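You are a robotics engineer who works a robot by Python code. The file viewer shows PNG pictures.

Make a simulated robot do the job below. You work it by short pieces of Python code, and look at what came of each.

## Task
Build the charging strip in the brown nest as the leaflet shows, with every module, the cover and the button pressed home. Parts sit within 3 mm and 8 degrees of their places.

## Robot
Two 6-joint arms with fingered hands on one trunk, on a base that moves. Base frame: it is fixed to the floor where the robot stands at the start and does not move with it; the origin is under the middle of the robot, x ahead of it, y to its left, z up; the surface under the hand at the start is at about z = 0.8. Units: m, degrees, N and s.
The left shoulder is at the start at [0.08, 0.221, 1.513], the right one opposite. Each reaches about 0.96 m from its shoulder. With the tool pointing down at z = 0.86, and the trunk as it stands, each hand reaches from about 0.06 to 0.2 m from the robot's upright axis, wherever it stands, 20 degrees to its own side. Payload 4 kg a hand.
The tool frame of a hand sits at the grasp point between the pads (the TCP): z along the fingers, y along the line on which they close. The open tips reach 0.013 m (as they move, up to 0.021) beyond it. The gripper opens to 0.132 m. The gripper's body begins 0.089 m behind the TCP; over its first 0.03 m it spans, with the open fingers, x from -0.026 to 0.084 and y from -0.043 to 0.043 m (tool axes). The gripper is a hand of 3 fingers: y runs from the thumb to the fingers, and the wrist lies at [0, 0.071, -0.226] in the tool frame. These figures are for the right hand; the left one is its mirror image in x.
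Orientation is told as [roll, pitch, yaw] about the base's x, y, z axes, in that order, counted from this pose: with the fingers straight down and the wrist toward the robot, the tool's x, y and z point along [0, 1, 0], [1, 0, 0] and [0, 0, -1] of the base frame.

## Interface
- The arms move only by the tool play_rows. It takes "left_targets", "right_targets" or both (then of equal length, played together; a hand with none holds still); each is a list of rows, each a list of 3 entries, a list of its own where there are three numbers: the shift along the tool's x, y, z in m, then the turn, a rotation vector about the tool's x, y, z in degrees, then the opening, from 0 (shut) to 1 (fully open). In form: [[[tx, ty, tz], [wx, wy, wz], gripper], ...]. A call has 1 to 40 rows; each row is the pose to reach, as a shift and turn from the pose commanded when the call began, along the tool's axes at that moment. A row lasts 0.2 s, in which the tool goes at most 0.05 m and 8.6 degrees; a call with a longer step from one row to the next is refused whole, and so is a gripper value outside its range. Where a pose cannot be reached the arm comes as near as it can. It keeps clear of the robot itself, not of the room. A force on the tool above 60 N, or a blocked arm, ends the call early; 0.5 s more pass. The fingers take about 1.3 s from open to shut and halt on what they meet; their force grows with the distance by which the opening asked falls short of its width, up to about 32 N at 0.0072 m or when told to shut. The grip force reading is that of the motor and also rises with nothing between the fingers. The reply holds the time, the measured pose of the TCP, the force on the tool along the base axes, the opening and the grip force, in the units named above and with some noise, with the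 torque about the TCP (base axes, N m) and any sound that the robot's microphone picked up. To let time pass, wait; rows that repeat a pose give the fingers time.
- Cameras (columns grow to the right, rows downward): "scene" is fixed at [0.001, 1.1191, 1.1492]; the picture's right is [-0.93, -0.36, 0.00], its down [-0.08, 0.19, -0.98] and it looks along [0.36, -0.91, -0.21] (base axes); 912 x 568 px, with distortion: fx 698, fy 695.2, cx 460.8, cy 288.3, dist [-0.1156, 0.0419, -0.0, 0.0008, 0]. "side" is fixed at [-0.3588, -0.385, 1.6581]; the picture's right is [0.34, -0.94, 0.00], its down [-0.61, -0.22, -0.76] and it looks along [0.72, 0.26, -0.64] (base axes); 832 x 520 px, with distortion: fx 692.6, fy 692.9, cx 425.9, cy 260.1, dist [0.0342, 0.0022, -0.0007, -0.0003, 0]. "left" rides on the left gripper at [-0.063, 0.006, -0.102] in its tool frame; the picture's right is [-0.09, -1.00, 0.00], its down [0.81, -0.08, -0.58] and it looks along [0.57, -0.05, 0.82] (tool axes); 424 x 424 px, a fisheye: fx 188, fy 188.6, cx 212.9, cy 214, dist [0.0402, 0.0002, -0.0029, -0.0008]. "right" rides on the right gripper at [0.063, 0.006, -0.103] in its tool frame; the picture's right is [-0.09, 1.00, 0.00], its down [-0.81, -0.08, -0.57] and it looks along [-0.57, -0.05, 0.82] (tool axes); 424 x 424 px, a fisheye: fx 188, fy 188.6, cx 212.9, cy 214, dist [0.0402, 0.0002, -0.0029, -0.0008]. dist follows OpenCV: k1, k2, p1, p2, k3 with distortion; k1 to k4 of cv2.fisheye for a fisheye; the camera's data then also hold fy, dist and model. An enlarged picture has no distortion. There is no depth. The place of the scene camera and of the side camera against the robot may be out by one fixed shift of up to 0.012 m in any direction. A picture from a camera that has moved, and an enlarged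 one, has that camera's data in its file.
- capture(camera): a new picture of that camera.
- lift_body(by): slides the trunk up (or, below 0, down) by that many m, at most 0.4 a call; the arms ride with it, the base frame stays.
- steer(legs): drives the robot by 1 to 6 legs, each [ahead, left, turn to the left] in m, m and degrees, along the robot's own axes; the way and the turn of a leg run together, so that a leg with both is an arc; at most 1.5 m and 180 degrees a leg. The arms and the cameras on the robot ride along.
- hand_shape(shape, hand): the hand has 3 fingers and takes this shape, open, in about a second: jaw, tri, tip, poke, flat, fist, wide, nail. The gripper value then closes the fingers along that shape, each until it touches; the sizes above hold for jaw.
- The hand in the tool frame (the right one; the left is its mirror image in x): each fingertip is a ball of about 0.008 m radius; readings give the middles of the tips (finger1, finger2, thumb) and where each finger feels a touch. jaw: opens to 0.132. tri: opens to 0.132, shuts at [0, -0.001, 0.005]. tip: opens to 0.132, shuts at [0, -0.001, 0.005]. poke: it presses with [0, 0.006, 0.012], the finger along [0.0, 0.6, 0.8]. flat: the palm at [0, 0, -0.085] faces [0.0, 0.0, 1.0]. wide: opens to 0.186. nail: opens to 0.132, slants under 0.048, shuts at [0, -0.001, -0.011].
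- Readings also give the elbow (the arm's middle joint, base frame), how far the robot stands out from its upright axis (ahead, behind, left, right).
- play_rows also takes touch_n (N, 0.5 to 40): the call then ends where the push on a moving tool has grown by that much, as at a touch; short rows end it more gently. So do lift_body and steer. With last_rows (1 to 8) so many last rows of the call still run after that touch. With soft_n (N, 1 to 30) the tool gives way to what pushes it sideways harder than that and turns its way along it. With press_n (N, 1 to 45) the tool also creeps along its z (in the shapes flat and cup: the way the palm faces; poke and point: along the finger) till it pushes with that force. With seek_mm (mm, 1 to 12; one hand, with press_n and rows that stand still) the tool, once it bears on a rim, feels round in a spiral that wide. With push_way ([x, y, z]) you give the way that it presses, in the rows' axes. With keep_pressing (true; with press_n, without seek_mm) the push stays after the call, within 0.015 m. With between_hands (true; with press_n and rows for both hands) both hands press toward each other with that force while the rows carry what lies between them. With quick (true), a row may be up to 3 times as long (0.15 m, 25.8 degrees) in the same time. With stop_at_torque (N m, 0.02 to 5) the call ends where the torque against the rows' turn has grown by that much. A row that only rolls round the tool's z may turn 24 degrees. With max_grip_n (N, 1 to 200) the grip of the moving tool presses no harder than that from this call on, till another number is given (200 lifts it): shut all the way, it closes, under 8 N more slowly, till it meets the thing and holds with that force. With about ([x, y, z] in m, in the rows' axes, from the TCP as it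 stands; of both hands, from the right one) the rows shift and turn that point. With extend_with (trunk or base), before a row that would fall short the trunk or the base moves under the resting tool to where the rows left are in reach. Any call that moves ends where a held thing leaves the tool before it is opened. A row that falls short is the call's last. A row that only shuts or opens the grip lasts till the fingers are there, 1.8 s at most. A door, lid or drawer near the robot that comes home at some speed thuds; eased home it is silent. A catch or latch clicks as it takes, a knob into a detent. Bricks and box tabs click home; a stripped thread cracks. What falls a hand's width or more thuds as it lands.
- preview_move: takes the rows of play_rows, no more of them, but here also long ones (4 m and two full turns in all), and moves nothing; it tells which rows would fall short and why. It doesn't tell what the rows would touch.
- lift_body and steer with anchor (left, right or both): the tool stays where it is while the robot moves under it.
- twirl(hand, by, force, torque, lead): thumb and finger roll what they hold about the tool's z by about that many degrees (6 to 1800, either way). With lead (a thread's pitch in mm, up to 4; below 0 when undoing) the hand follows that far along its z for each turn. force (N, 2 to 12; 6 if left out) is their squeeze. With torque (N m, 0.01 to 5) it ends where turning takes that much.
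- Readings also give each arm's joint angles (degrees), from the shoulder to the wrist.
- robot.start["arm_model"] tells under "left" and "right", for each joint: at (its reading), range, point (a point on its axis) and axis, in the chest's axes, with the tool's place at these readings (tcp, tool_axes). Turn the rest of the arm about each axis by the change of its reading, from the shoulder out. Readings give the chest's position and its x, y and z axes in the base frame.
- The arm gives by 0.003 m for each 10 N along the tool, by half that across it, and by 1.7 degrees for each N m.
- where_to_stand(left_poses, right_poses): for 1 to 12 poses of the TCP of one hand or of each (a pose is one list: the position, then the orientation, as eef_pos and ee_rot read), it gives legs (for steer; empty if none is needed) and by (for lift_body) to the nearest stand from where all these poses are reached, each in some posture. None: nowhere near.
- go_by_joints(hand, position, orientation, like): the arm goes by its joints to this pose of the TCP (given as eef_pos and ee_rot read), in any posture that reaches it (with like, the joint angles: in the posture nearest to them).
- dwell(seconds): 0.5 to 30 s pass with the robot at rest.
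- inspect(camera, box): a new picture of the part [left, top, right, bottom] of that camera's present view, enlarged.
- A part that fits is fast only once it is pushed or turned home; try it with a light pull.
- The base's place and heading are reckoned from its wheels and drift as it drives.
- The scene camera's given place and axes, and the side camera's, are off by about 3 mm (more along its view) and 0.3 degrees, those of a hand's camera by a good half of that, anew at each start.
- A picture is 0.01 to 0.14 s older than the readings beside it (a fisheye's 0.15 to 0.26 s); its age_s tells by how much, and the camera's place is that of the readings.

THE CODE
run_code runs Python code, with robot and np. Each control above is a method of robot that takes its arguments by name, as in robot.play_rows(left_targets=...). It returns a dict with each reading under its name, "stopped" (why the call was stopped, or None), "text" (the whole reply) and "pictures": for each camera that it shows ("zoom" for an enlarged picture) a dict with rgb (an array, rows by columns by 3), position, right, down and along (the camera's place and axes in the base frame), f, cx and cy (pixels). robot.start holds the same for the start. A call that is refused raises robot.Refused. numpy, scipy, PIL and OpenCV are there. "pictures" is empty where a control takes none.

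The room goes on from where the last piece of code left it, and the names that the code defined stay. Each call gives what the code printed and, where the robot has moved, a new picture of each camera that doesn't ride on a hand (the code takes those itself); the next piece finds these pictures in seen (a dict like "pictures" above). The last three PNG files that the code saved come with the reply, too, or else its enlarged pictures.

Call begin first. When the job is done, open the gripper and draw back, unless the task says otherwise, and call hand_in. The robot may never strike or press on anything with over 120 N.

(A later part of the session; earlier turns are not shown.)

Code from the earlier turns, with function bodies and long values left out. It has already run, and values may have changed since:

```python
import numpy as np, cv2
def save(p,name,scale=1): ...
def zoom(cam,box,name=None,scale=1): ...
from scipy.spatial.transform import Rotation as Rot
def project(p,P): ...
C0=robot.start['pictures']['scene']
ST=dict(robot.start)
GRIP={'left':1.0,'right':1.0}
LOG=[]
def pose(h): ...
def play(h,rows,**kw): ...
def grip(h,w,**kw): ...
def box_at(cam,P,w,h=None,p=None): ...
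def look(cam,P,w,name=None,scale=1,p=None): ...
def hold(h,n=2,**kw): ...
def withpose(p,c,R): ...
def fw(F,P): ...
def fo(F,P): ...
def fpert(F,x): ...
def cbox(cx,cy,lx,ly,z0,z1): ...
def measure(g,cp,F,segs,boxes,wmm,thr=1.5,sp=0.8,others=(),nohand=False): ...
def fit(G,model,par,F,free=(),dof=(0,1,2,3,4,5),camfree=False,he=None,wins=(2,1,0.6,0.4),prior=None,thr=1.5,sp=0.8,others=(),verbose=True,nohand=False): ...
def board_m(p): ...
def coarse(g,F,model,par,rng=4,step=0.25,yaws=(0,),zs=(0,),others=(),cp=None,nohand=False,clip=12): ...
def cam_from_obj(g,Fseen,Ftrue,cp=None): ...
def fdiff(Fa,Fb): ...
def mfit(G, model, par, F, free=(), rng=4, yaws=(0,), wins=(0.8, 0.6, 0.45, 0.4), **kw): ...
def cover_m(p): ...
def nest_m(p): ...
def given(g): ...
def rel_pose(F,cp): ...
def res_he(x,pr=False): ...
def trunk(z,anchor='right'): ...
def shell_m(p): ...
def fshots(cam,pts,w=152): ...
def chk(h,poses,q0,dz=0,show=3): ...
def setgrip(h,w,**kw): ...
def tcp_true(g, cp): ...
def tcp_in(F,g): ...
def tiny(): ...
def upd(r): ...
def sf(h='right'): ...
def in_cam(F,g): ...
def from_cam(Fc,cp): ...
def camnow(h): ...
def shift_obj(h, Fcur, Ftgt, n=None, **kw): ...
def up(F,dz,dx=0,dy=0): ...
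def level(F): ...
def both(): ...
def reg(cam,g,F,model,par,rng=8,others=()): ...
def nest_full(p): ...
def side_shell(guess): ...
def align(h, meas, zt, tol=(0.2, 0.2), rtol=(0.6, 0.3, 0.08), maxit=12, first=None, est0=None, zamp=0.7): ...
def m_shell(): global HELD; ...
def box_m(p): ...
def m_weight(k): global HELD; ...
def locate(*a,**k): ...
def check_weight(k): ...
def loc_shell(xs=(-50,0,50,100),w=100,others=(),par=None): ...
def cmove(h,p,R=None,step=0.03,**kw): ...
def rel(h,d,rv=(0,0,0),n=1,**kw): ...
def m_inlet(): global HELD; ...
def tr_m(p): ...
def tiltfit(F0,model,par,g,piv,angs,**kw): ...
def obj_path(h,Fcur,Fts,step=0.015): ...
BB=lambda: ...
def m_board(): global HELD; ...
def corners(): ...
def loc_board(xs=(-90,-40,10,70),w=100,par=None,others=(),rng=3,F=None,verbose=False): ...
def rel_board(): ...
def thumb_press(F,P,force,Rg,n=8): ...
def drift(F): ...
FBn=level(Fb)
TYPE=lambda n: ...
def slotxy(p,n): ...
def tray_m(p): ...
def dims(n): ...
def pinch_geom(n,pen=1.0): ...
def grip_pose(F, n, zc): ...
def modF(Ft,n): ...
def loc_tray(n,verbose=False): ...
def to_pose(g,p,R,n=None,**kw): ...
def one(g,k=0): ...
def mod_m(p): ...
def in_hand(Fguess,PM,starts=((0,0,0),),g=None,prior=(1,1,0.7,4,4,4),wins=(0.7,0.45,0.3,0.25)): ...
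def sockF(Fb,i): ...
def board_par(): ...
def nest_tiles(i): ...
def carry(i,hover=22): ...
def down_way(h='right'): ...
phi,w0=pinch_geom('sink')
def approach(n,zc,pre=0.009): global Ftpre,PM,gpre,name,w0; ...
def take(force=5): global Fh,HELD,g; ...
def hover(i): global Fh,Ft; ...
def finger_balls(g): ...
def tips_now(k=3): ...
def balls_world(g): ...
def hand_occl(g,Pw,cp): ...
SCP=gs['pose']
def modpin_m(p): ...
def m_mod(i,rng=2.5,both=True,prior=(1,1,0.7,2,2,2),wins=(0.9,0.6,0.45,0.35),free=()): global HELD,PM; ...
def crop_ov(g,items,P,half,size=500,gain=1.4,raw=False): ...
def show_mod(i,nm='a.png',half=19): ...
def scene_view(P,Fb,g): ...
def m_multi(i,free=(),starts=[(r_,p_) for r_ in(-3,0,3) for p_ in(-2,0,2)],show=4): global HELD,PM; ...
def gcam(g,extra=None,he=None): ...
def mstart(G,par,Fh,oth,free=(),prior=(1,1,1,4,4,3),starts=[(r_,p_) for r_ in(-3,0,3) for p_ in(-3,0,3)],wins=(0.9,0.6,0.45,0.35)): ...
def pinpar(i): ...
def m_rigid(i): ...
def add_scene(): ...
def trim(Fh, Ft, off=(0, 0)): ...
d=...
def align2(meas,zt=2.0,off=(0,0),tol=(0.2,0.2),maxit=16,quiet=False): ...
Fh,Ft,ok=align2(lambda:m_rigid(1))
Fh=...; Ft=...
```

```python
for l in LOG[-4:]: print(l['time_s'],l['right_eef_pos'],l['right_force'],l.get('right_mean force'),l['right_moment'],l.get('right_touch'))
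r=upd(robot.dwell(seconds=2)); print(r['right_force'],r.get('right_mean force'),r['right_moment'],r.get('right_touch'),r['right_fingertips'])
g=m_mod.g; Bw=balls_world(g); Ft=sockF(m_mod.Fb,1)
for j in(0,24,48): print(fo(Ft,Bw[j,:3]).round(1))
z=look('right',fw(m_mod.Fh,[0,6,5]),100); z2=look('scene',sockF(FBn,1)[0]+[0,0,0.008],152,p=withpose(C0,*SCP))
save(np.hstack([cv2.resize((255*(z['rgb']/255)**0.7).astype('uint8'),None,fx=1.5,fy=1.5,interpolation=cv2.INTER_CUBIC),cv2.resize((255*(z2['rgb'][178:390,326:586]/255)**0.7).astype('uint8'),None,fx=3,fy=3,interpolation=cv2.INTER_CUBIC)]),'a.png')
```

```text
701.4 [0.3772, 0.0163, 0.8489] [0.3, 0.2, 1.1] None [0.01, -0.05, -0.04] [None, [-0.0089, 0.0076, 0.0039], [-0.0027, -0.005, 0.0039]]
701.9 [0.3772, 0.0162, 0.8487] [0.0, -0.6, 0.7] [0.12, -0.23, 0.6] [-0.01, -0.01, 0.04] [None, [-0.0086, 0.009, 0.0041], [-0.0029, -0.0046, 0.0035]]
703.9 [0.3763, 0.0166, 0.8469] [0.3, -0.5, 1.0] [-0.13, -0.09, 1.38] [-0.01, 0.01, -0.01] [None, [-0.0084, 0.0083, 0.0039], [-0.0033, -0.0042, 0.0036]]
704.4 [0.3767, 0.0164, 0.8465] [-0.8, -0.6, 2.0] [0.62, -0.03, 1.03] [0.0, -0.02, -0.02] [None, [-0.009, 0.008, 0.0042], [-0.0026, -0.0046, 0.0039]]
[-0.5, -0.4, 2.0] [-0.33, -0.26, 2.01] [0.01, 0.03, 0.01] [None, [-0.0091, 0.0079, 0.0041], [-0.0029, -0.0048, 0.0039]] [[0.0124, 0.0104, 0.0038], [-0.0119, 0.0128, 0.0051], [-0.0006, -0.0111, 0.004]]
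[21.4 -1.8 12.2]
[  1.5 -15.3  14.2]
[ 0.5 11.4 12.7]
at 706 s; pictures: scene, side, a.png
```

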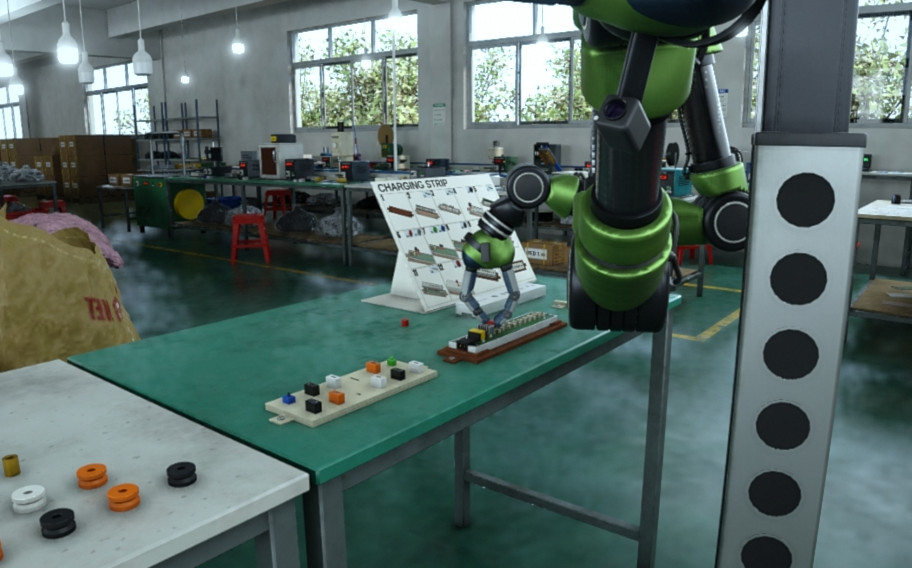

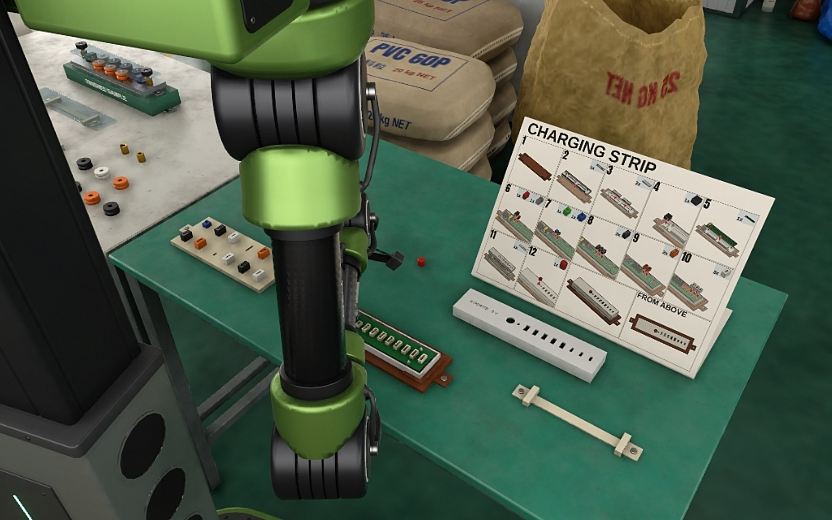

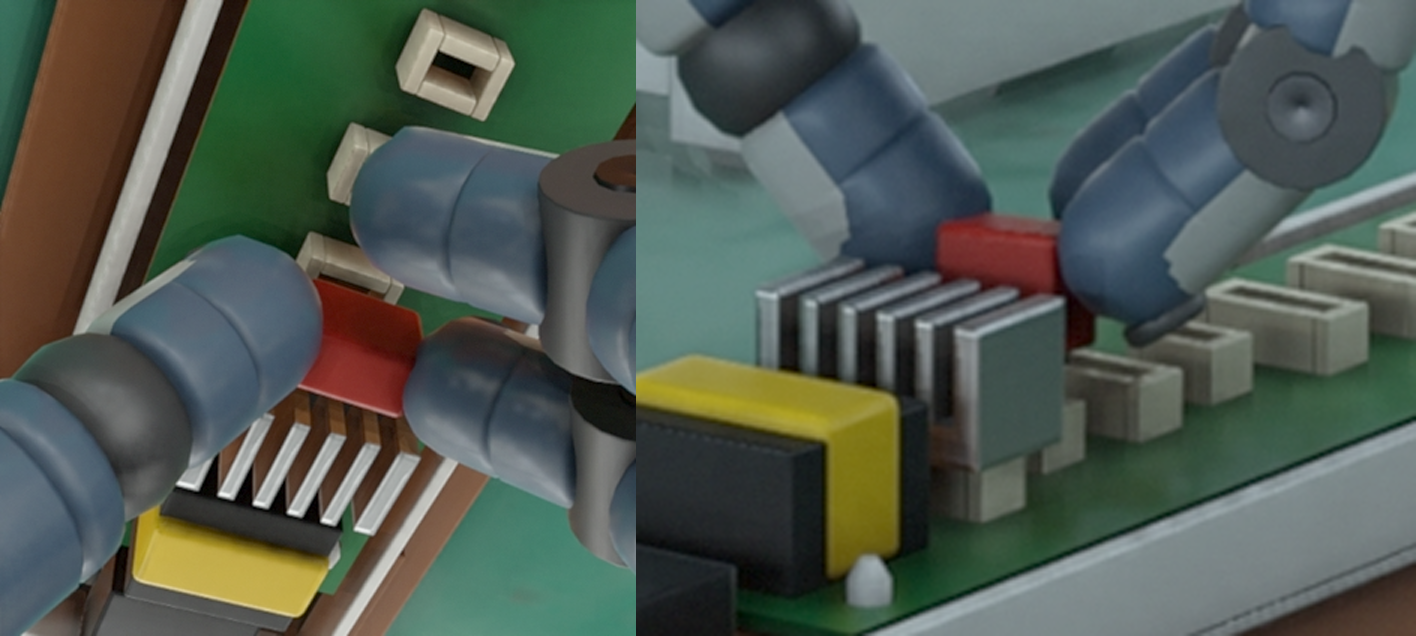

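```python
rel('right',[0,0,0.0145],n=3)
Fh,Ft=m_rigid(1); add_scene(); print(fdiff(Ft,Fh).round(2))
_measure=globals().get('_measure',measure)
def measure(g,cp,F,segs,boxes,wmm,thr=1.5,sp=0.8,others=(),nohand=False):
    if 'sel' not in g: return _measure(g,cp,F,segs,boxes,wmm,thr,sp,others,nohand)
    idx=np.array(g['sel']); out=_measure(g,cp,F,segs[idx],boxes,wmm,thr,sp,others,nohand)
    for o in out: o['I']=idx[o['I']]
    return out
def sil(c,ctr,half,r,skip_top=False):
    # outline edges of a rounded box seen from c: list of (axis, signs, normal)
    out=[]; ctr=np.array(ctr,float); inn=np.array(half,float)-r
    for ax in range(3):
        j,k=(ax+1)%3,(ax+2)%3
        for sj in(-1,1):
            for sk in(-1,1):
                P=ctr.copy(); P[j]+=sj*inn[j]; P[k]+=sk*inn[k]; v=c-P
                if (sj*v[j]>0)==(sk*v[k]>0): continue
                if skip_top and ((j==2 and sj>0) or (k==2 and sk>0)): continue
                n=np.zeros(3); n[j]=sj*abs(v[k]); n[k]=sk*abs(v[j]); out.append((ax,j,k,sj,sk,n/np.linalg.norm(n)))
    return out
def sil_segs(E,ctr,half,r):
    S=[]
    for ax,j,k,sj,sk,n in E:
        P=np.array(ctr,float); P[j]+=sj*(half[j]-r); P[k]+=sk*(half[k]-r); P=P+r*n; d=np.zeros(3); d[ax]=half[ax]-r; S.append([P-d,P+d])
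    return S
def bodies(p): return [((0,0,p['h']/2),(p['a']/2,p['b']/2,p['h']/2),p['r']),((0,0,-p['pl']/2+0.15),(p['pa']/2,p['pb']/2,p['pl']/2+0.15),0.25)]
def sil_model(G,F,par,extra=None):
    EE=[[sil(fo(F,gcam(g)[0]),*b,skip_top=(bi==1)) for bi,b in enumerate(bodies(par))] for g in G]; n=0
    ne=len(extra(par)[0]) if extra else 0; n=ne
    for g,E in zip(G,EE): m_=sum(len(e) for e in E); g['sel']=list(range(ne))+list(range(n,n+m_)); n+=m_
    def model(p):
        S=list(extra(p)[0]) if extra else []
        for E in EE:
            for e,b in zip(E,bodies(p)): S+=sil_segs(e,*b)
        k=0.6*p['r']+0.1
        return S,[cbox(0,0,p['a']-2*k,p['b']-2*k,0.0+k,p['h']-k)]+(list(extra(p)[1]) if extra else [])
    return model
def sil_ov(g,F,model,par,half=14,size=600,zc=3):
    m1=lambda p:(np.array(model(p)[0],float)[g['sel']],model(p)[1])
    return crop_ov(g,[(F,m1,par)],fw(F,[0,0,zc]),half,size)
G=m_mod.G; G[0]['tips']=tips_now(); oth=[(m_mod.Fb,board_m(board_par())[1])]
par=dict(a=8,b=14,h=11.5,r=0.9,pa=2.8,pb=7.9,pl=5); F0=up(m_mod.Fh,-0.4)
model=sil_model(G,F0,par)
for free in(('h',),('a','b','h','r','pa','pb','pl')):
    F1,p1,inf=fit(G,model,par,F0,free=free,prior=(1,1,1,3,3,2),wins=(1.0,0.8,0.6,0.45,0.35),sp=0.3,others=oth,verbose=False)
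    print(inf['n'],round(inf['inl'],2),fdiff(Ft,up(F1,-5)).round(2),inf['sd'].round(2),{k:round(float(v),2) for k,v in p1.items()})
save(np.hstack([sil_ov(g,F1,model,p1) for g in G]),'a.png')
```

```text
[ 0.26 -0.03 14.27 -0.8  -0.14 -0.71]
240 0.78 [-0.11 -0.55 13.84 -2.56  4.03 -0.51] [0.06 0.1  0.09 1.   0.63 0.95] {'a': 8.0, 'b': 14.0, 'h': 11.78, 'r': 0.9, 'pa': 2.8, 'pb': 7.9, 'pl': 5.0}
178 0.92 [ 0.49 -0.41 13.43 -1.41  0.74  0.02] [0.25 0.25 0.49 1.39 2.42 1.1 ] {'a': 9.14, 'b': 15.11, 'h': 12.48, 'r': 3.13, 'pa': 1.43, 'pb': 9.2, 'pl': 4.75}
at 708 s; pictures: scene, side, a.png
```

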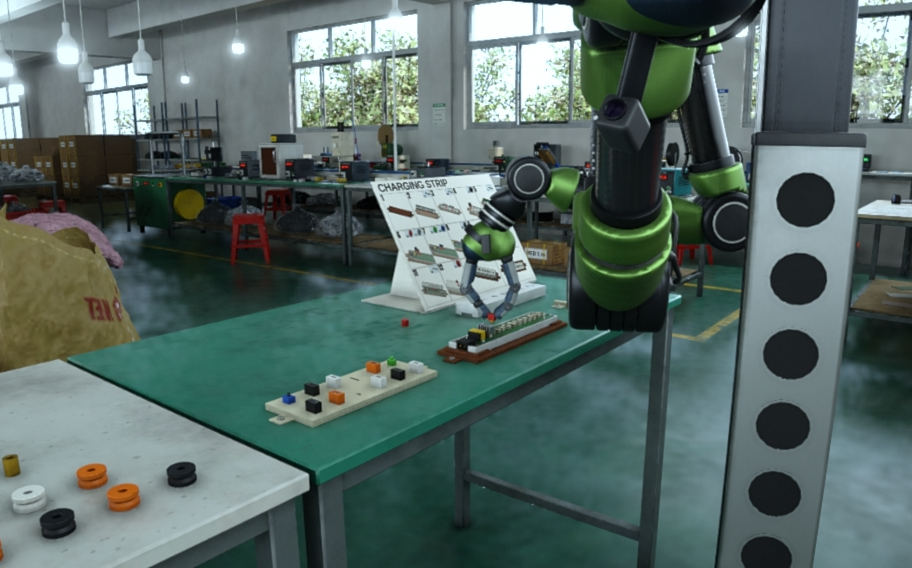

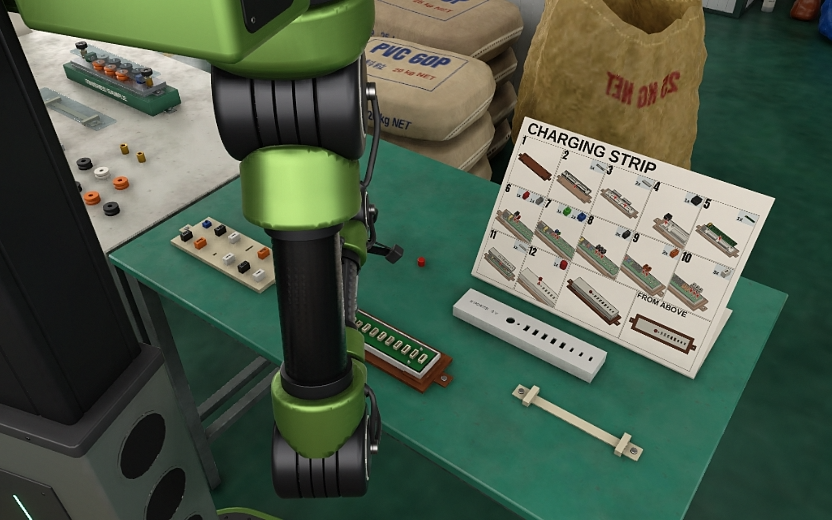

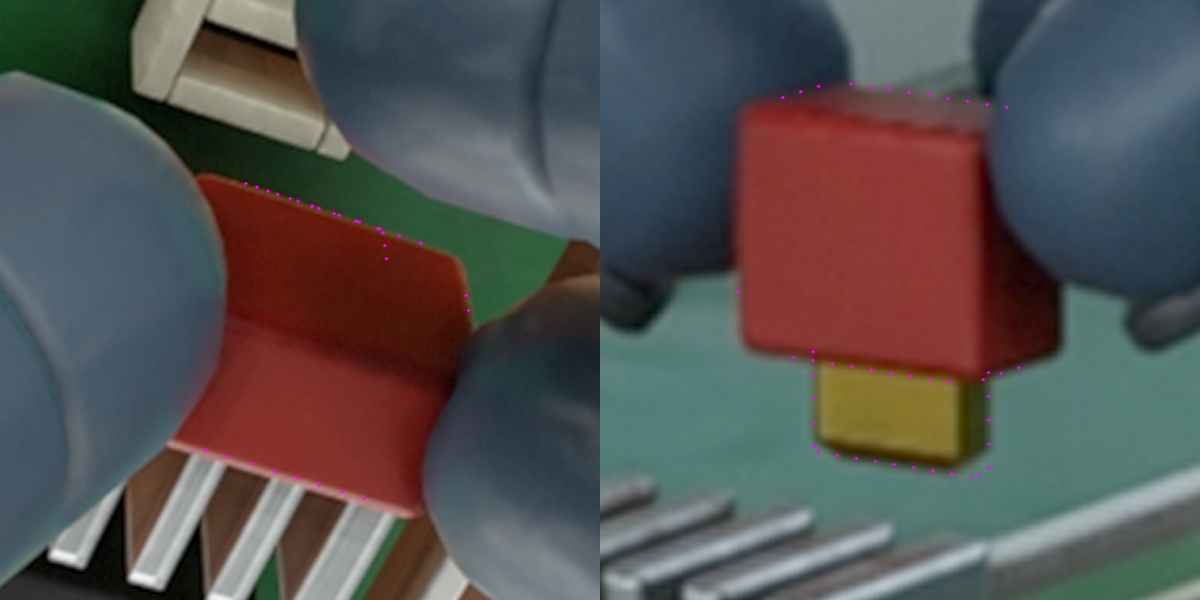

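```python
box=box_at('scene',fw(FBn,fo(m_mod.Fb,m_mod.Fh[0])),152,p=withpose(C0,*SCP))
def scn():
    z=zoom('scene',box); return z
def track(z0,z1,c,hw=(22,28)):
    a=np.asarray(z0['rgb'],'float32'); b=np.asarray(z1['rgb'],'float32'); x,y=int(c[0]),int(c[1])
    f=lambda im:cv2.GaussianBlur(im[...,0]-0.5*im[...,1]-0.5*im[...,2],(0,0),0.8)
    A=f(a)[y-hw[1]:y+hw[1],x-hw[0]:x+hw[0]]; B=f(b); A=np.maximum(A,0); B=np.maximum(B,0)
    R=cv2.matchTemplate(B[y-hw[1]-12:y+hw[1]+12,x-hw[0]-12:x+hw[0]+12],A,cv2.TM_CCOEFF_NORMED); j,i=np.unravel_index(R.argmax(),R.shape)
    sx=0.5*(R[j,i-1]-R[j,i+1])/(R[j,i-1]-2*R[j,i]+R[j,i+1]); sy=0.5*(R[j-1,i]-R[j+1,i])/(R[j-1,i]-2*R[j,i]+R[j+1,i])
    return np.array([i+sx-12,j+sy-12])
z0=scn(); t0=withpose(z0,*SCP); Fs=sockF(FBn,1); res=[]
def prj(d): return project(t0,np.array([fw(Fs,np.array(d[:3])+[0,0,8])]))[0]
Fh,Ft=m_rigid(1); d0=fdiff(Ft,Fh); c=prj(d0); ppm=t0['f']/np.linalg.norm(Fs[0]-t0['position'])/1e3; print(ppm)
for k in range(8):
    if k>1: rel('right',[0,0,0.0012*(-1)**k])
    Fh,Ft=m_rigid(1); d=fdiff(Ft,Fh); s=track(z0,scn(),c)/ppm; pr=(prj(d)-c)/ppm
    print(d[:3].round(2),'pred',pr.round(2),'scene',s.round(2),'diff',(s-pr).round(2),'read',(fo(Fs,pose('right')[0])).round(1),round(m_mod.g['inf']['inl'],2),m_mod.g['inf']['sd'].round(2))
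tiny()
```

```text
3.4634460018182547
[ 0.28 -0.46 14.49] pred [-0.03  0.01] scene [0.12 0.02] diff [0.14 0.01] read [ 7.6  3.9 32.4] 0.76 [0.02 0.04 0.05 0.19 0.06 0.04]
[ 0.26 -0.46 14.49] pred [-0.03  0.01] scene [0.1  0.01] diff [ 0.13 -0.  ] read [ 7.6  3.9 32.4] 0.76 [0.02 0.04 0.05 0.19 0.06 0.04]
[ 0.3   0.19 15.31] pred [-0.54 -0.9 ] scene [-0.44 -0.91] diff [ 0.1  -0.01] read [ 7.6  4.7 33.3] 0.77 [0.02 0.03 0.05 0.19 0.06 0.04]
[ 0.09 -0.34 14.18] pred [-0.23  0.33] scene [-0.05  0.39] diff [0.18 0.06] read [ 6.5  3.4 31.2] 0.8 [0.02 0.04 0.05 0.19 0.06 0.04]
[ 0.15  0.35 15.  ] pred [-0.76 -0.59] scene [-0.58 -0.56] diff [0.17 0.03] read [ 5.9  5.5 32.9] 0.76 [0.02 0.03 0.05 0.19 0.06 0.04]
[ 0.14  0.36 14.99] pred [-0.77 -0.58] scene [-0.59 -0.56] diff [0.19 0.02] read [ 5.9  5.5 32.9] 0.76 [0.02 0.04 0.05 0.19 0.06 0.04]
[ 0.15  0.35 14.98] pred [-0.76 -0.56] scene [-0.58 -0.54] diff [0.18 0.02] read [ 5.9  5.5 32.9] 0.75 [0.02 0.04 0.05 0.19 0.06 0.04]
[ 0.15  0.35 14.98] pred [-0.75 -0.57] scene [-0.57 -0.55] diff [0.19 0.03] read [ 5.9  5.5 32.9] 0.75 [0.02 0.04 0.05 0.19 0.06 0.04]
at 715 s; pictures: scene, side, t.png
```

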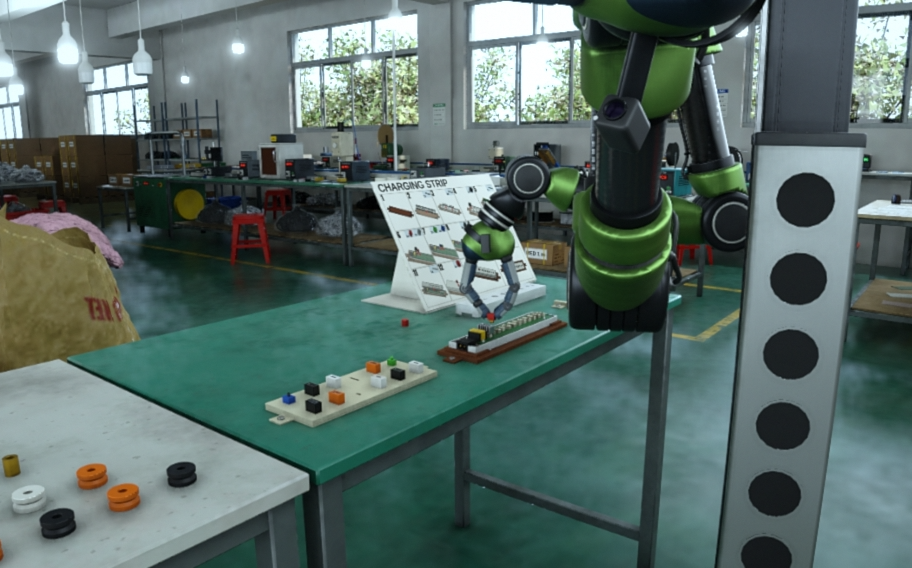

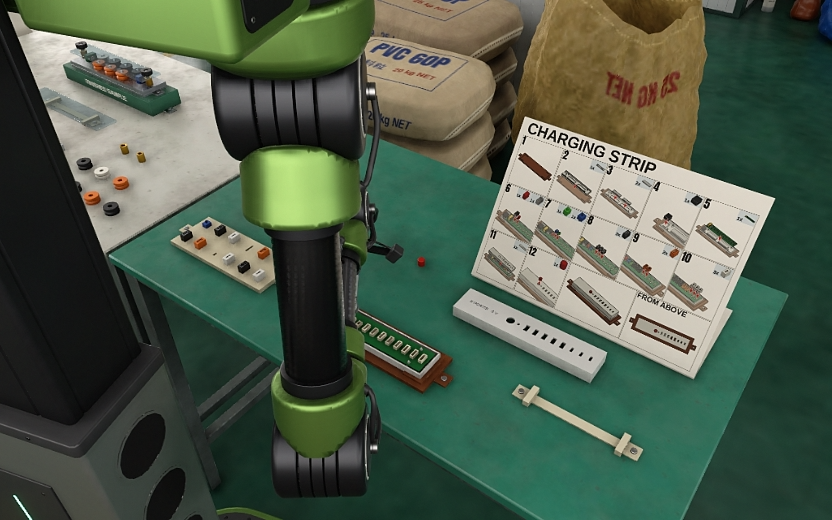

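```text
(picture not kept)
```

```python
Fh,Ft=m_rigid(1); add_scene(); print('rigid',fdiff(Ft,Fh).round(2))
G=m_mod.G; oth=[(m_mod.Fb,board_m(board_par())[1])]
for r_,h_ in((0.6,11.5),(0.9,11.8),(1.2,12)):
  par=dict(a=8,b=14,h=h_,r=r_,pa=2.8,pb=7.9,pl=5); F0=up(m_mod.Fh,-0.4); model=sil_model(G,F0,par)
  for free in((),('a','b','h','pb','pl')):
    F1,p1,inf=fit(G,model,par,F0,free=free,prior=(1,1,1,1.5,1.0,2),wins=(1.0,0.8,0.6,0.45,0.35),sp=0.3,others=oth,verbose=False)
    print(inf['n'],round(inf['inl'],2),fdiff(Ft,up(F1,-5)).round(2),inf['sd'].round(2),{k:round(float(v),2) for k,v in p1.items()})
save(np.hstack([sil_ov(g,F1,model,p1) for g in G]),'a.png')
```

```text
rigid [ 0.16  0.34 14.98 -0.9  -0.13 -0.71]
245 0.76 [-0.01 -0.01 14.43 -1.93  1.08 -0.75] [0.07 0.09 0.06 0.73 0.62 0.93] {'a': 8.0, 'b': 14.0, 'h': 11.5, 'r': 0.6, 'pa': 2.8, 'pb': 7.9, 'pl': 5.0}
242 0.83 [ 0.19  0.02 14.28 -1.48  1.16  0.11] [0.06 0.13 0.11 0.87 0.61 0.92] {'a': 7.47, 'b': 13.98, 'h': 11.62, 'r': 0.6, 'pa': 2.8, 'pb': 8.29, 'pl': 4.08}
239 0.74 [ 0.11 -0.11 14.34 -1.95  0.74 -0.44] [0.08 0.09 0.06 0.79 0.64 0.95] {'a': 8.0, 'b': 14.0, 'h': 11.8, 'r': 0.9, 'pa': 2.8, 'pb': 7.9, 'pl': 5.0}
235 0.86 [ 0.19  0.05 14.23 -1.49  1.14  0.09] [0.06 0.14 0.11 0.89 0.61 0.93] {'a': 7.67, 'b': 14.19, 'h': 11.73, 'r': 0.9, 'pa': 2.8, 'pb': 8.28, 'pl': 4.04}
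225 0.72 [ 0.25 -0.17 14.27 -1.85  0.17 -0.73] [0.08 0.1  0.07 0.88 0.68 0.93] {'a': 8.0, 'b': 14.0, 'h': 12.0, 'r': 1.2, 'pa': 2.8, 'pb': 7.9, 'pl': 5.0}
229 0.85 [ 0.17 -0.   14.32 -1.48  0.25 -0.16] [0.06 0.14 0.1  0.89 0.58 0.95] {'a': 8.31, 'b': 14.15, 'h': 11.71, 'r': 1.2, 'pa': 2.8, 'pb': 8.31, 'pl': 4.17}
at 715 s; pictures: scene, side, a.png
```

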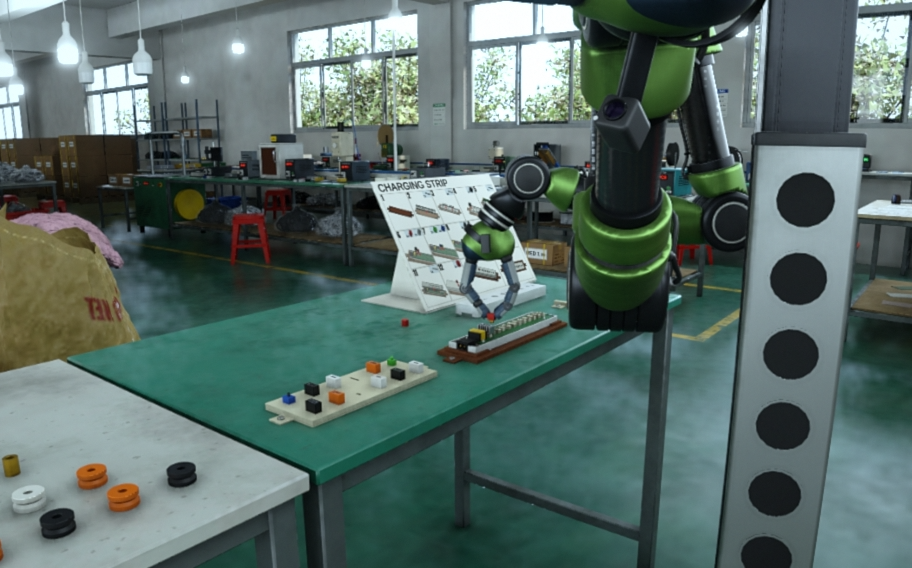

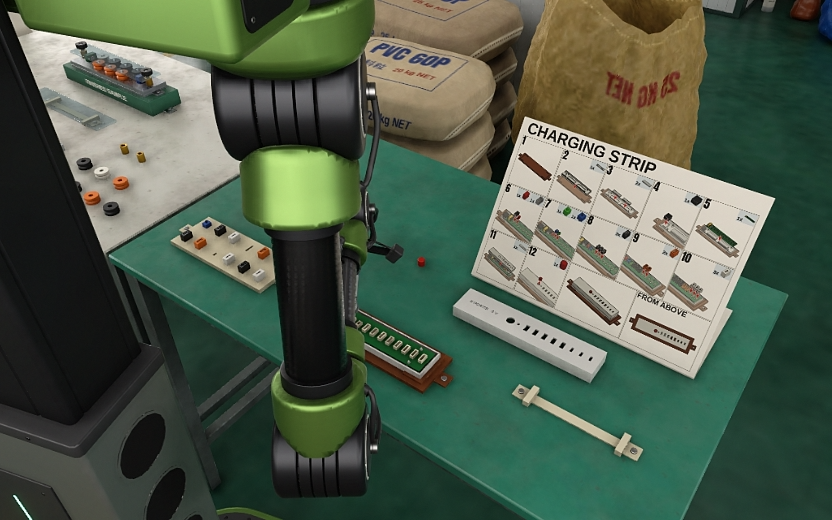

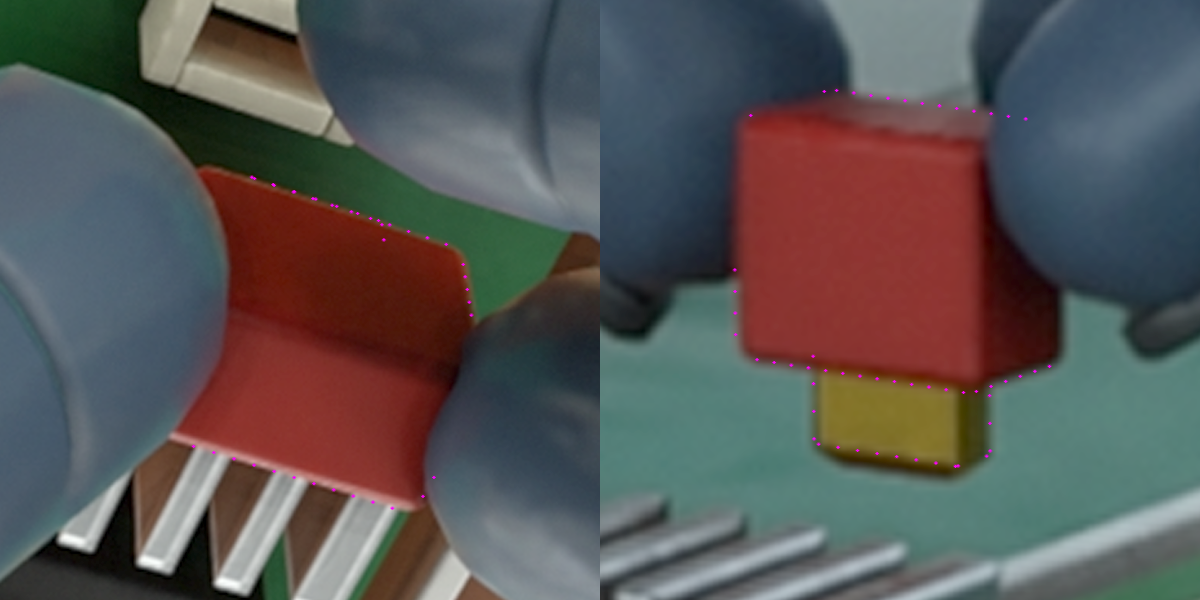

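```python
PIN=5; PM=dict(a=8,b=14,h=11.7)
HELD=in_cam(up(fpert(Ft,[0.17,0.0,14.3,-1.5,0.7,-0.2]),PIN),m_mod.g)
def settle(t=0.5): return upd(robot.dwell(seconds=max(t,0.9)))
Fh,Ft=m_rigid(1); shift_obj('right',Fh,up(Ft,2.2))
Fh,Ft,ok=align2(lambda:m_rigid(1))
if ok:
    r=hold('right',12,press_n=2.2,push_way=down_way()); sf()
    Fh,Ft=m_rigid(1); print('rigid',fdiff(Ft,Fh).round(2))
add_scene(); show_mod(1,half=17)
```

```text
aligned 9 [ 0.13 -0.02  1.89 -0.16  0.1   0.26]
   [[-0.4, -0.66, 1.39], [-0.32, -0.11, 2.18], [0.37, -0.24, 3.02], [0.38, 0.5, 2.82], [0.28, -0.19, 1.71], [-0.52, -0.09, 2.49], [0.15, -0.22, 2.33], [0.23, 0.52, 1.07], [0.13, -0.02, 1.89]]
  pos [0.3761 0.0168 0.8462] F [0.5, -1.2, 1.9] M [0.03, -0.03, 0.01] op 0.0084 gf 4.8 touch [None, [-0.0086, 0.0081, 0.0037], [-0.003, -0.0057, 0.0039]]
rigid [-0.17 -0.19 -0.27 -0.14  0.13  0.26]
at 732 s; pictures: scene, side, a.png
```

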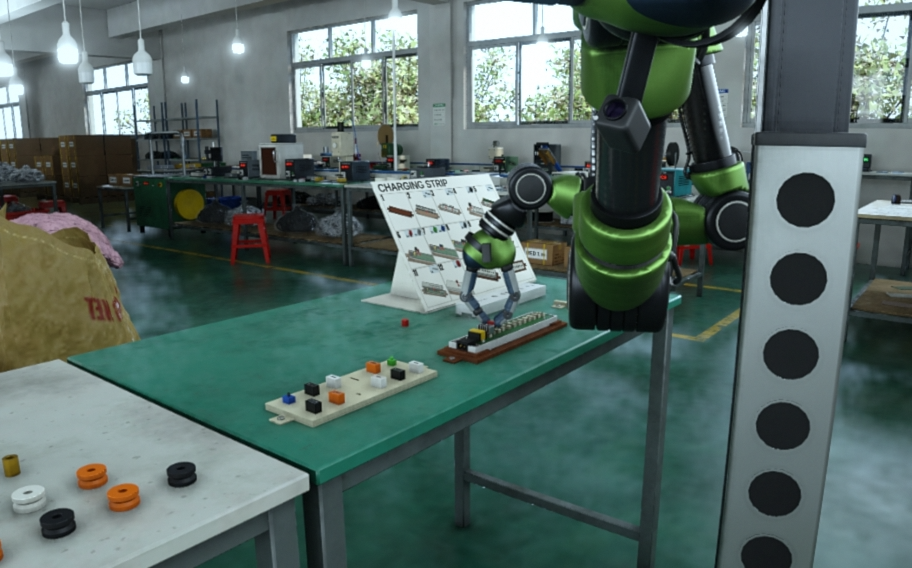

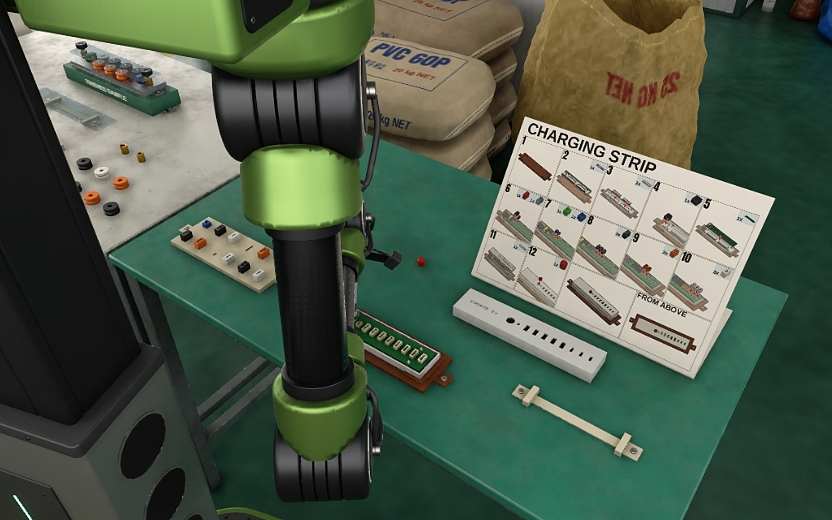

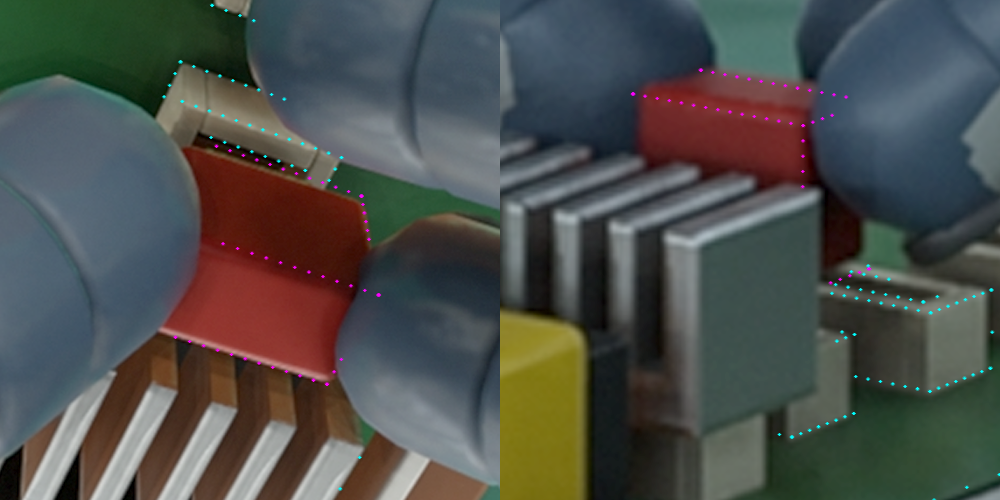

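```python
def spiral(Ft,rx=0.6,ry=0.7,turns=2,per=10,force=1.5,h='right',tail=6):
    p,R=pose(h); rows=[]; n=turns*per
    for k in range(1,n+1):
        s=min(1,0.4+0.6*k/(n*0.7)); a=2*np.pi*k/per; d=Ft[1]@np.array([rx*s*np.cos(a),ry*s*np.sin(a),0])*1e-3
        rows.append([[float(x) for x in R.T@d],[0,0,0],GRIP[h]])
    rows+=[[[0,0,0],[0,0,0],GRIP[h]]]*tail
    return play(h,rows,press_n=force,push_way=down_way(h))
g_before=m_mod.g
r=spiral(Ft); sf()
Fh,Ft=m_rigid(1); print('rigid',fdiff(Ft,Fh).round(2)); add_scene(); show_mod(1,half=17)
```

```text
pos [0.3759 0.0163 0.846 ] F [0.1, 0.2, 1.1] M [0.02, -0.03, 0.04] op 0.0085 gf 4.7 touch [None, [-0.0085, 0.008, 0.0041], [-0.0028, -0.0054, 0.0035]]
rigid [ 0.7   0.06 -0.54 -0.2   0.12  0.26]
at 738 s; pictures: scene, side, a.png
```

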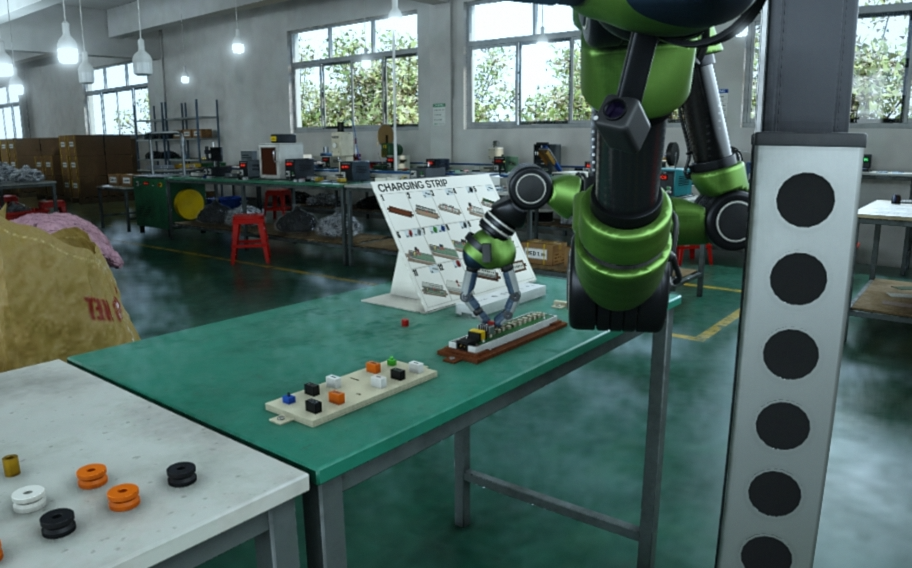

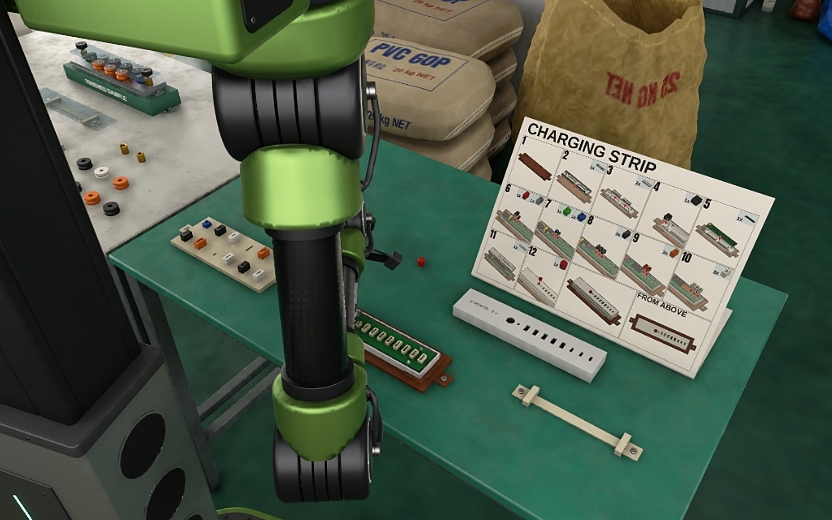

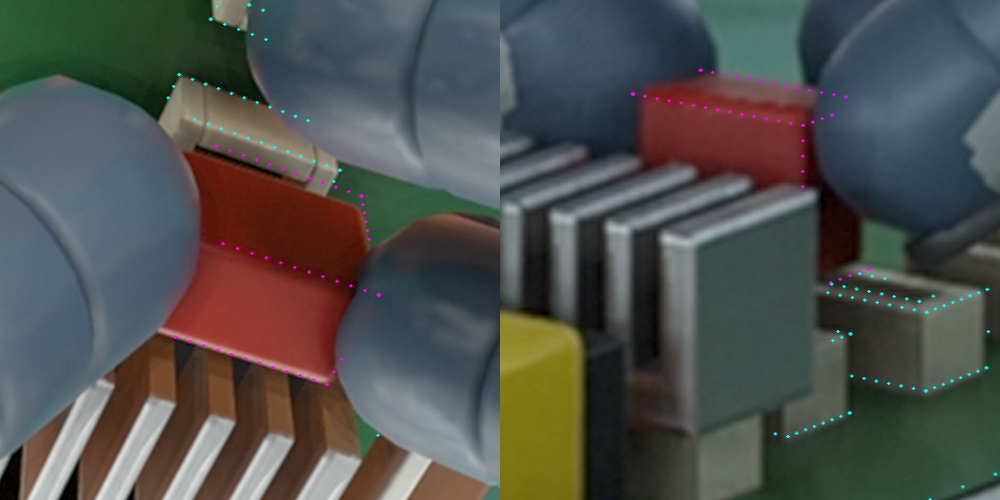

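```python
rel('right',[0,0,0.022],n=4)
def mq():
    Fh,Ft=m_rigid(1); return fdiff(Ft,Fh)
d=mq(); print(d.round(2))
for k in range(5):
    rel('right',[0,0,-0.0018]); d=mq(); print('down',d.round(2),ST['right_joint angles'])
rel('right',[0,0,0.009],n=2); d=mq(); print('up',d.round(2))
for k in range(5):
    hold('right',2,press_n=1.0,push_way=down_way()); d=mq(); print('creep',d.round(2))
    if d[2]<8: break
tiny()
```

```text
[-0.33  0.18 20.55 -0.22  0.11  0.25]
down [-0.43  0.22 19.22 -0.12  0.1   0.24] [-22.2, -23.4, 0.0, 132.4, -3.1, -71.7, -169.9]
down [-0.37  0.88 17.05 -0.17  0.13  0.24] [-22.1, -23.4, 0.0, 132.0, -3.0, -71.3, -170.0]
down [-0.53  0.14 15.86 -0.25  0.12  0.27] [-22.3, -23.5, 0.0, 131.9, -3.1, -71.1, -169.8]
down [ 0.11 -0.01 13.67 -0.12  0.1   0.27] [-22.1, -23.6, 0.0, 131.6, -3.1, -70.7, -169.9]
down [-0.25 -0.01 12.06 -0.15  0.11  0.27] [-22.2, -23.7, 0.0, 131.4, -3.1, -70.4, -169.8]
up [-0.34  0.17 20.36 -0.13  0.09  0.25]
creep [-0.31  0.87 20.26 -0.08  0.13  0.24]
creep [ 0.32  0.76 19.06 -0.11  0.11  0.25]
creep [ 0.3   0.77 19.06 -0.12  0.11  0.25]
creep [ 0.03  0.87 17.85 -0.14  0.13  0.25]
creep [-0.15  0.16 16.63 -0.11  0.09  0.25]
at 757 s; pictures: scene, side, t.png
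```

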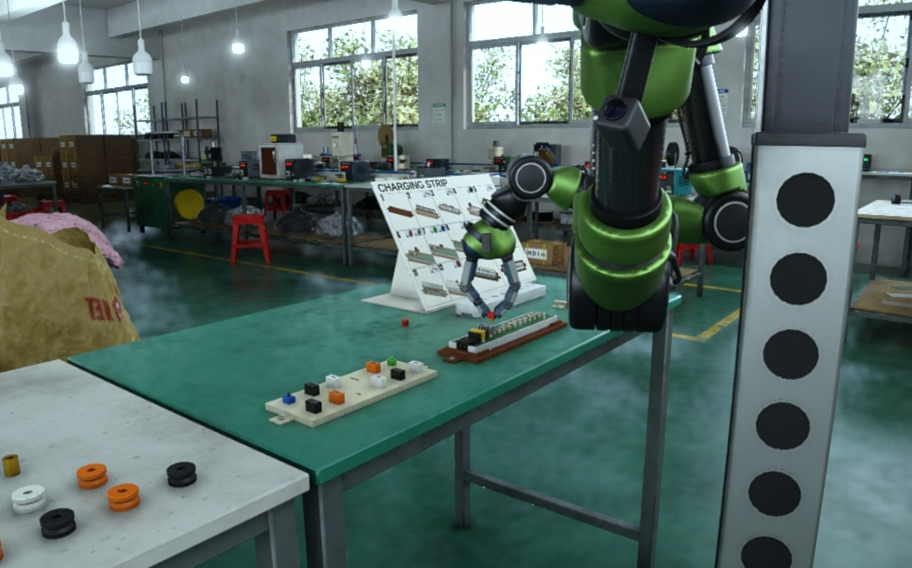

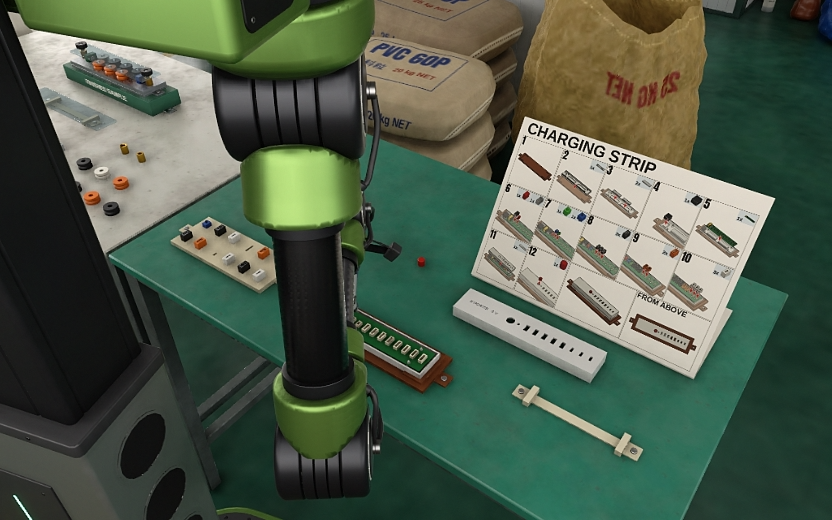

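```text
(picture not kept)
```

```python
import time; t0=time.time()
d=mq(); print(d.round(2))
for by,kw in((-0.003,{}),(-0.003,{}),(-0.003,dict(touch_n=1.5)),(0.009,{}),(-0.001,{}),(-0.006,dict(touch_n=1.5))):
    r=upd(robot.lift_body(by=by,**kw)); d=mq(); print(by,d.round(2),ST['right_joint angles'],ST['chest position'],ST['time_s'])
print(time.time()-t0); tiny()
```

```text
[-0.18  0.19 16.65 -0.11  0.1   0.25]
-0.003 [-0.12  0.86 14.46 -0.17  0.11  0.26] [-22.1, -23.5, 0.0, 131.6, -3.0, -70.9, -170.0] [0.0349, 0.1291, 1.3784] 759.6
-0.003 [-0.35  0.84 11.12 -0.17  0.11  0.26] [-22.1, -23.5, 0.0, 131.6, -3.0, -70.9, -169.9] [0.036, 0.1279, 1.3737] 761.5
-0.003 [ 0.11  0.46  7.81 -0.2   0.11  0.25] [-22.1, -23.6, 0.0, 131.7, -3.0, -70.8, -170.0] [0.0355, 0.1277, 1.3718] 763.4
0.009 [ 0.16  0.39 17.24 -0.11  0.12  0.26] [-22.1, -23.4, 0.0, 132.4, -3.0, -71.7, -170.0] [0.0352, 0.1282, 1.3779] 765.1
-0.001 [-0.01  0.56 15.82 -0.18  0.13  0.24] [-22.1, -23.4, 0.0, 132.1, -3.0, -71.4, -170.0] [0.0352, 0.1282, 1.3779] 766.6
-0.006 [ 0.1   0.62 10.26 -0.19  0.14  0.26] [-22.1, -23.5, 0.0, 131.8, -3.0, -71.0, -170.0] [0.0361, 0.1277, 1.3734] 768.3
69.46330213546753
at 768 s; pictures: scene, side, t.png
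```

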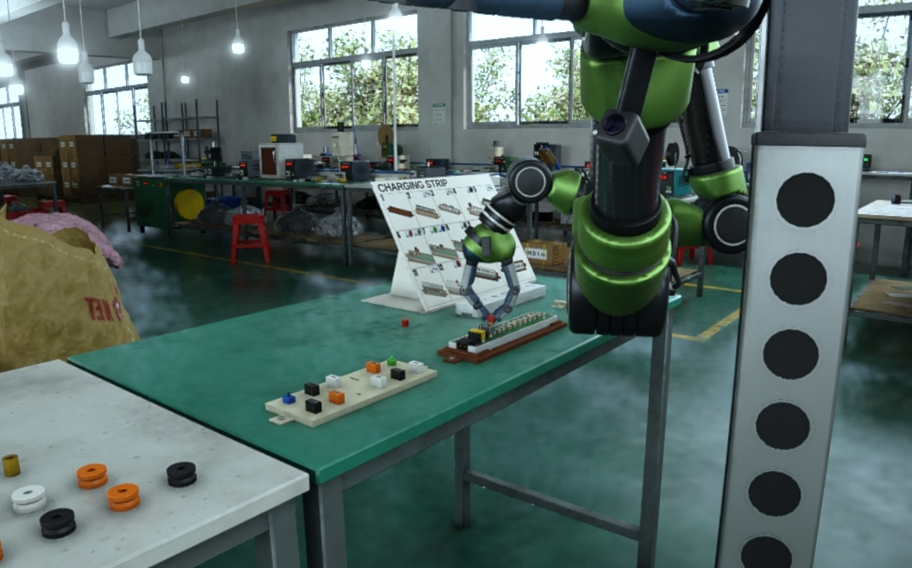

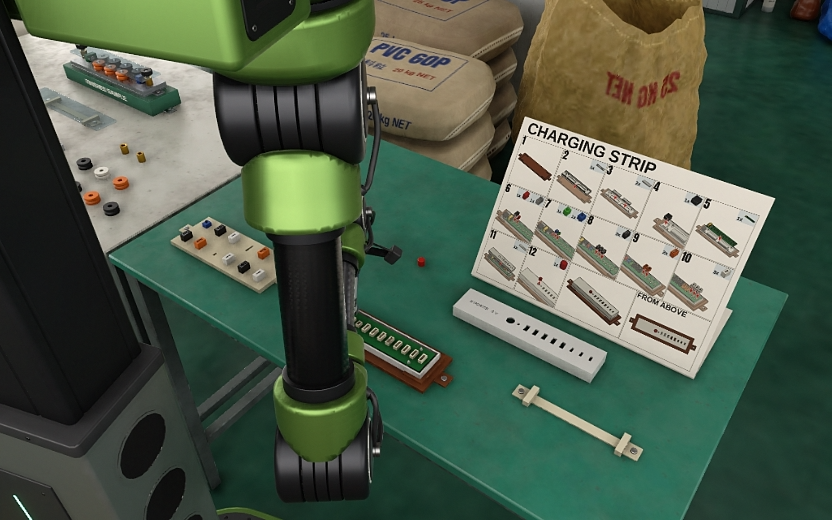

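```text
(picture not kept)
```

```python
rel('right',[0,0,0.005])
grip('right',w0-0.008,max_grip_n=10); hold('right',3); sf()
def m_sil(i,par,free=(),prior=(1,1,1,3,3,2),starts=((0,0),),extra=None,fresh=True,verbose=True,wins=(1.0,0.8,0.6,0.45,0.35)):
    global HELD
    if fresh: m_rigid(i); add_scene()
    G=m_mod.G; Ft=sockF(m_mod.Fb,i); oth=[(m_mod.Fb,board_m(board_par())[1])]; F0=m_mod.Fh; model=sil_model(G,F0,par,extra); out=[]
    for r_,p_ in starts:
        Rr=Rot.from_euler('xyz',[r_,p_,-0.55*r_],degrees=True).as_matrix(); pv=np.array([0,0,par['h']-3]); Fq=(fw(F0,pv-Rr@pv),F0[1]@Rr)
        F1,p1,inf=fit(G,model,par,Fq,free=free,prior=prior,wins=wins,sp=0.3,others=oth,verbose=False); out.append((inf['n']*inf['inl']/(1+5*inf['med']),F1,p1,inf))
    out.sort(key=lambda a:-a[0])
    if verbose:
        for sc,F1,p1,inf in out[:4]: print('   ',round(sc),inf['n'],round(inf['inl'],2),fdiff(Ft,up(F1,-PIN)).round(2),inf['sd'].round(2),{k:round(float(p1[k]),2) for k in free})
    sc,F1,p1,inf=out[0]; HELD=in_cam(F1,m_mod.g); m_mod.Fh=F1; m_sil.model=model; m_sil.par=p1
    return up(F1,-PIN),Ft
def show_sil(half=14): save(np.hstack([sil_ov(g,m_mod.Fh,m_sil.model,m_sil.par,half,500) for g in m_mod.G]),'a.png')
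PR=dict(a=7.8,b=14.1,h=11.7,r=0.9,pa=3.0,pb=8.1,pl=4.8)
Fh,Ft=m_sil(1,PR,starts=((0,0),(0,3),(2,0),(-2,3),(0,6))); show_sil()
```

```text
pos [0.3768 0.0159 0.8623] F [-0.6, 0.0, 0.0] M [0.01, 0.0, -0.02] op 0.0074 gf 10.3 touch [None, [-0.0089, 0.0084, 0.0035], [-0.0028, -0.0039, 0.0047]]
    106 249 0.65 [-1.3  -1.   15.76 -2.51  6.69  1.87] [0.07 0.1  0.08 0.85 0.47 0.89] {}
    103 256 0.62 [-1.33 -0.96 15.75 -2.14  6.74  1.64] [0.07 0.1  0.08 0.87 0.47 0.91] {}
    103 253 0.62 [-1.29 -0.94 15.74 -2.03  6.58  1.44] [0.07 0.1  0.08 0.87 0.49 0.91] {}
    97 254 0.59 [-1.22 -0.9  15.72 -1.88  6.2   1.28] [0.08 0.11 0.08 0.88 0.56 0.91] {}
at 771 s; pictures: scene, side, a.png
```

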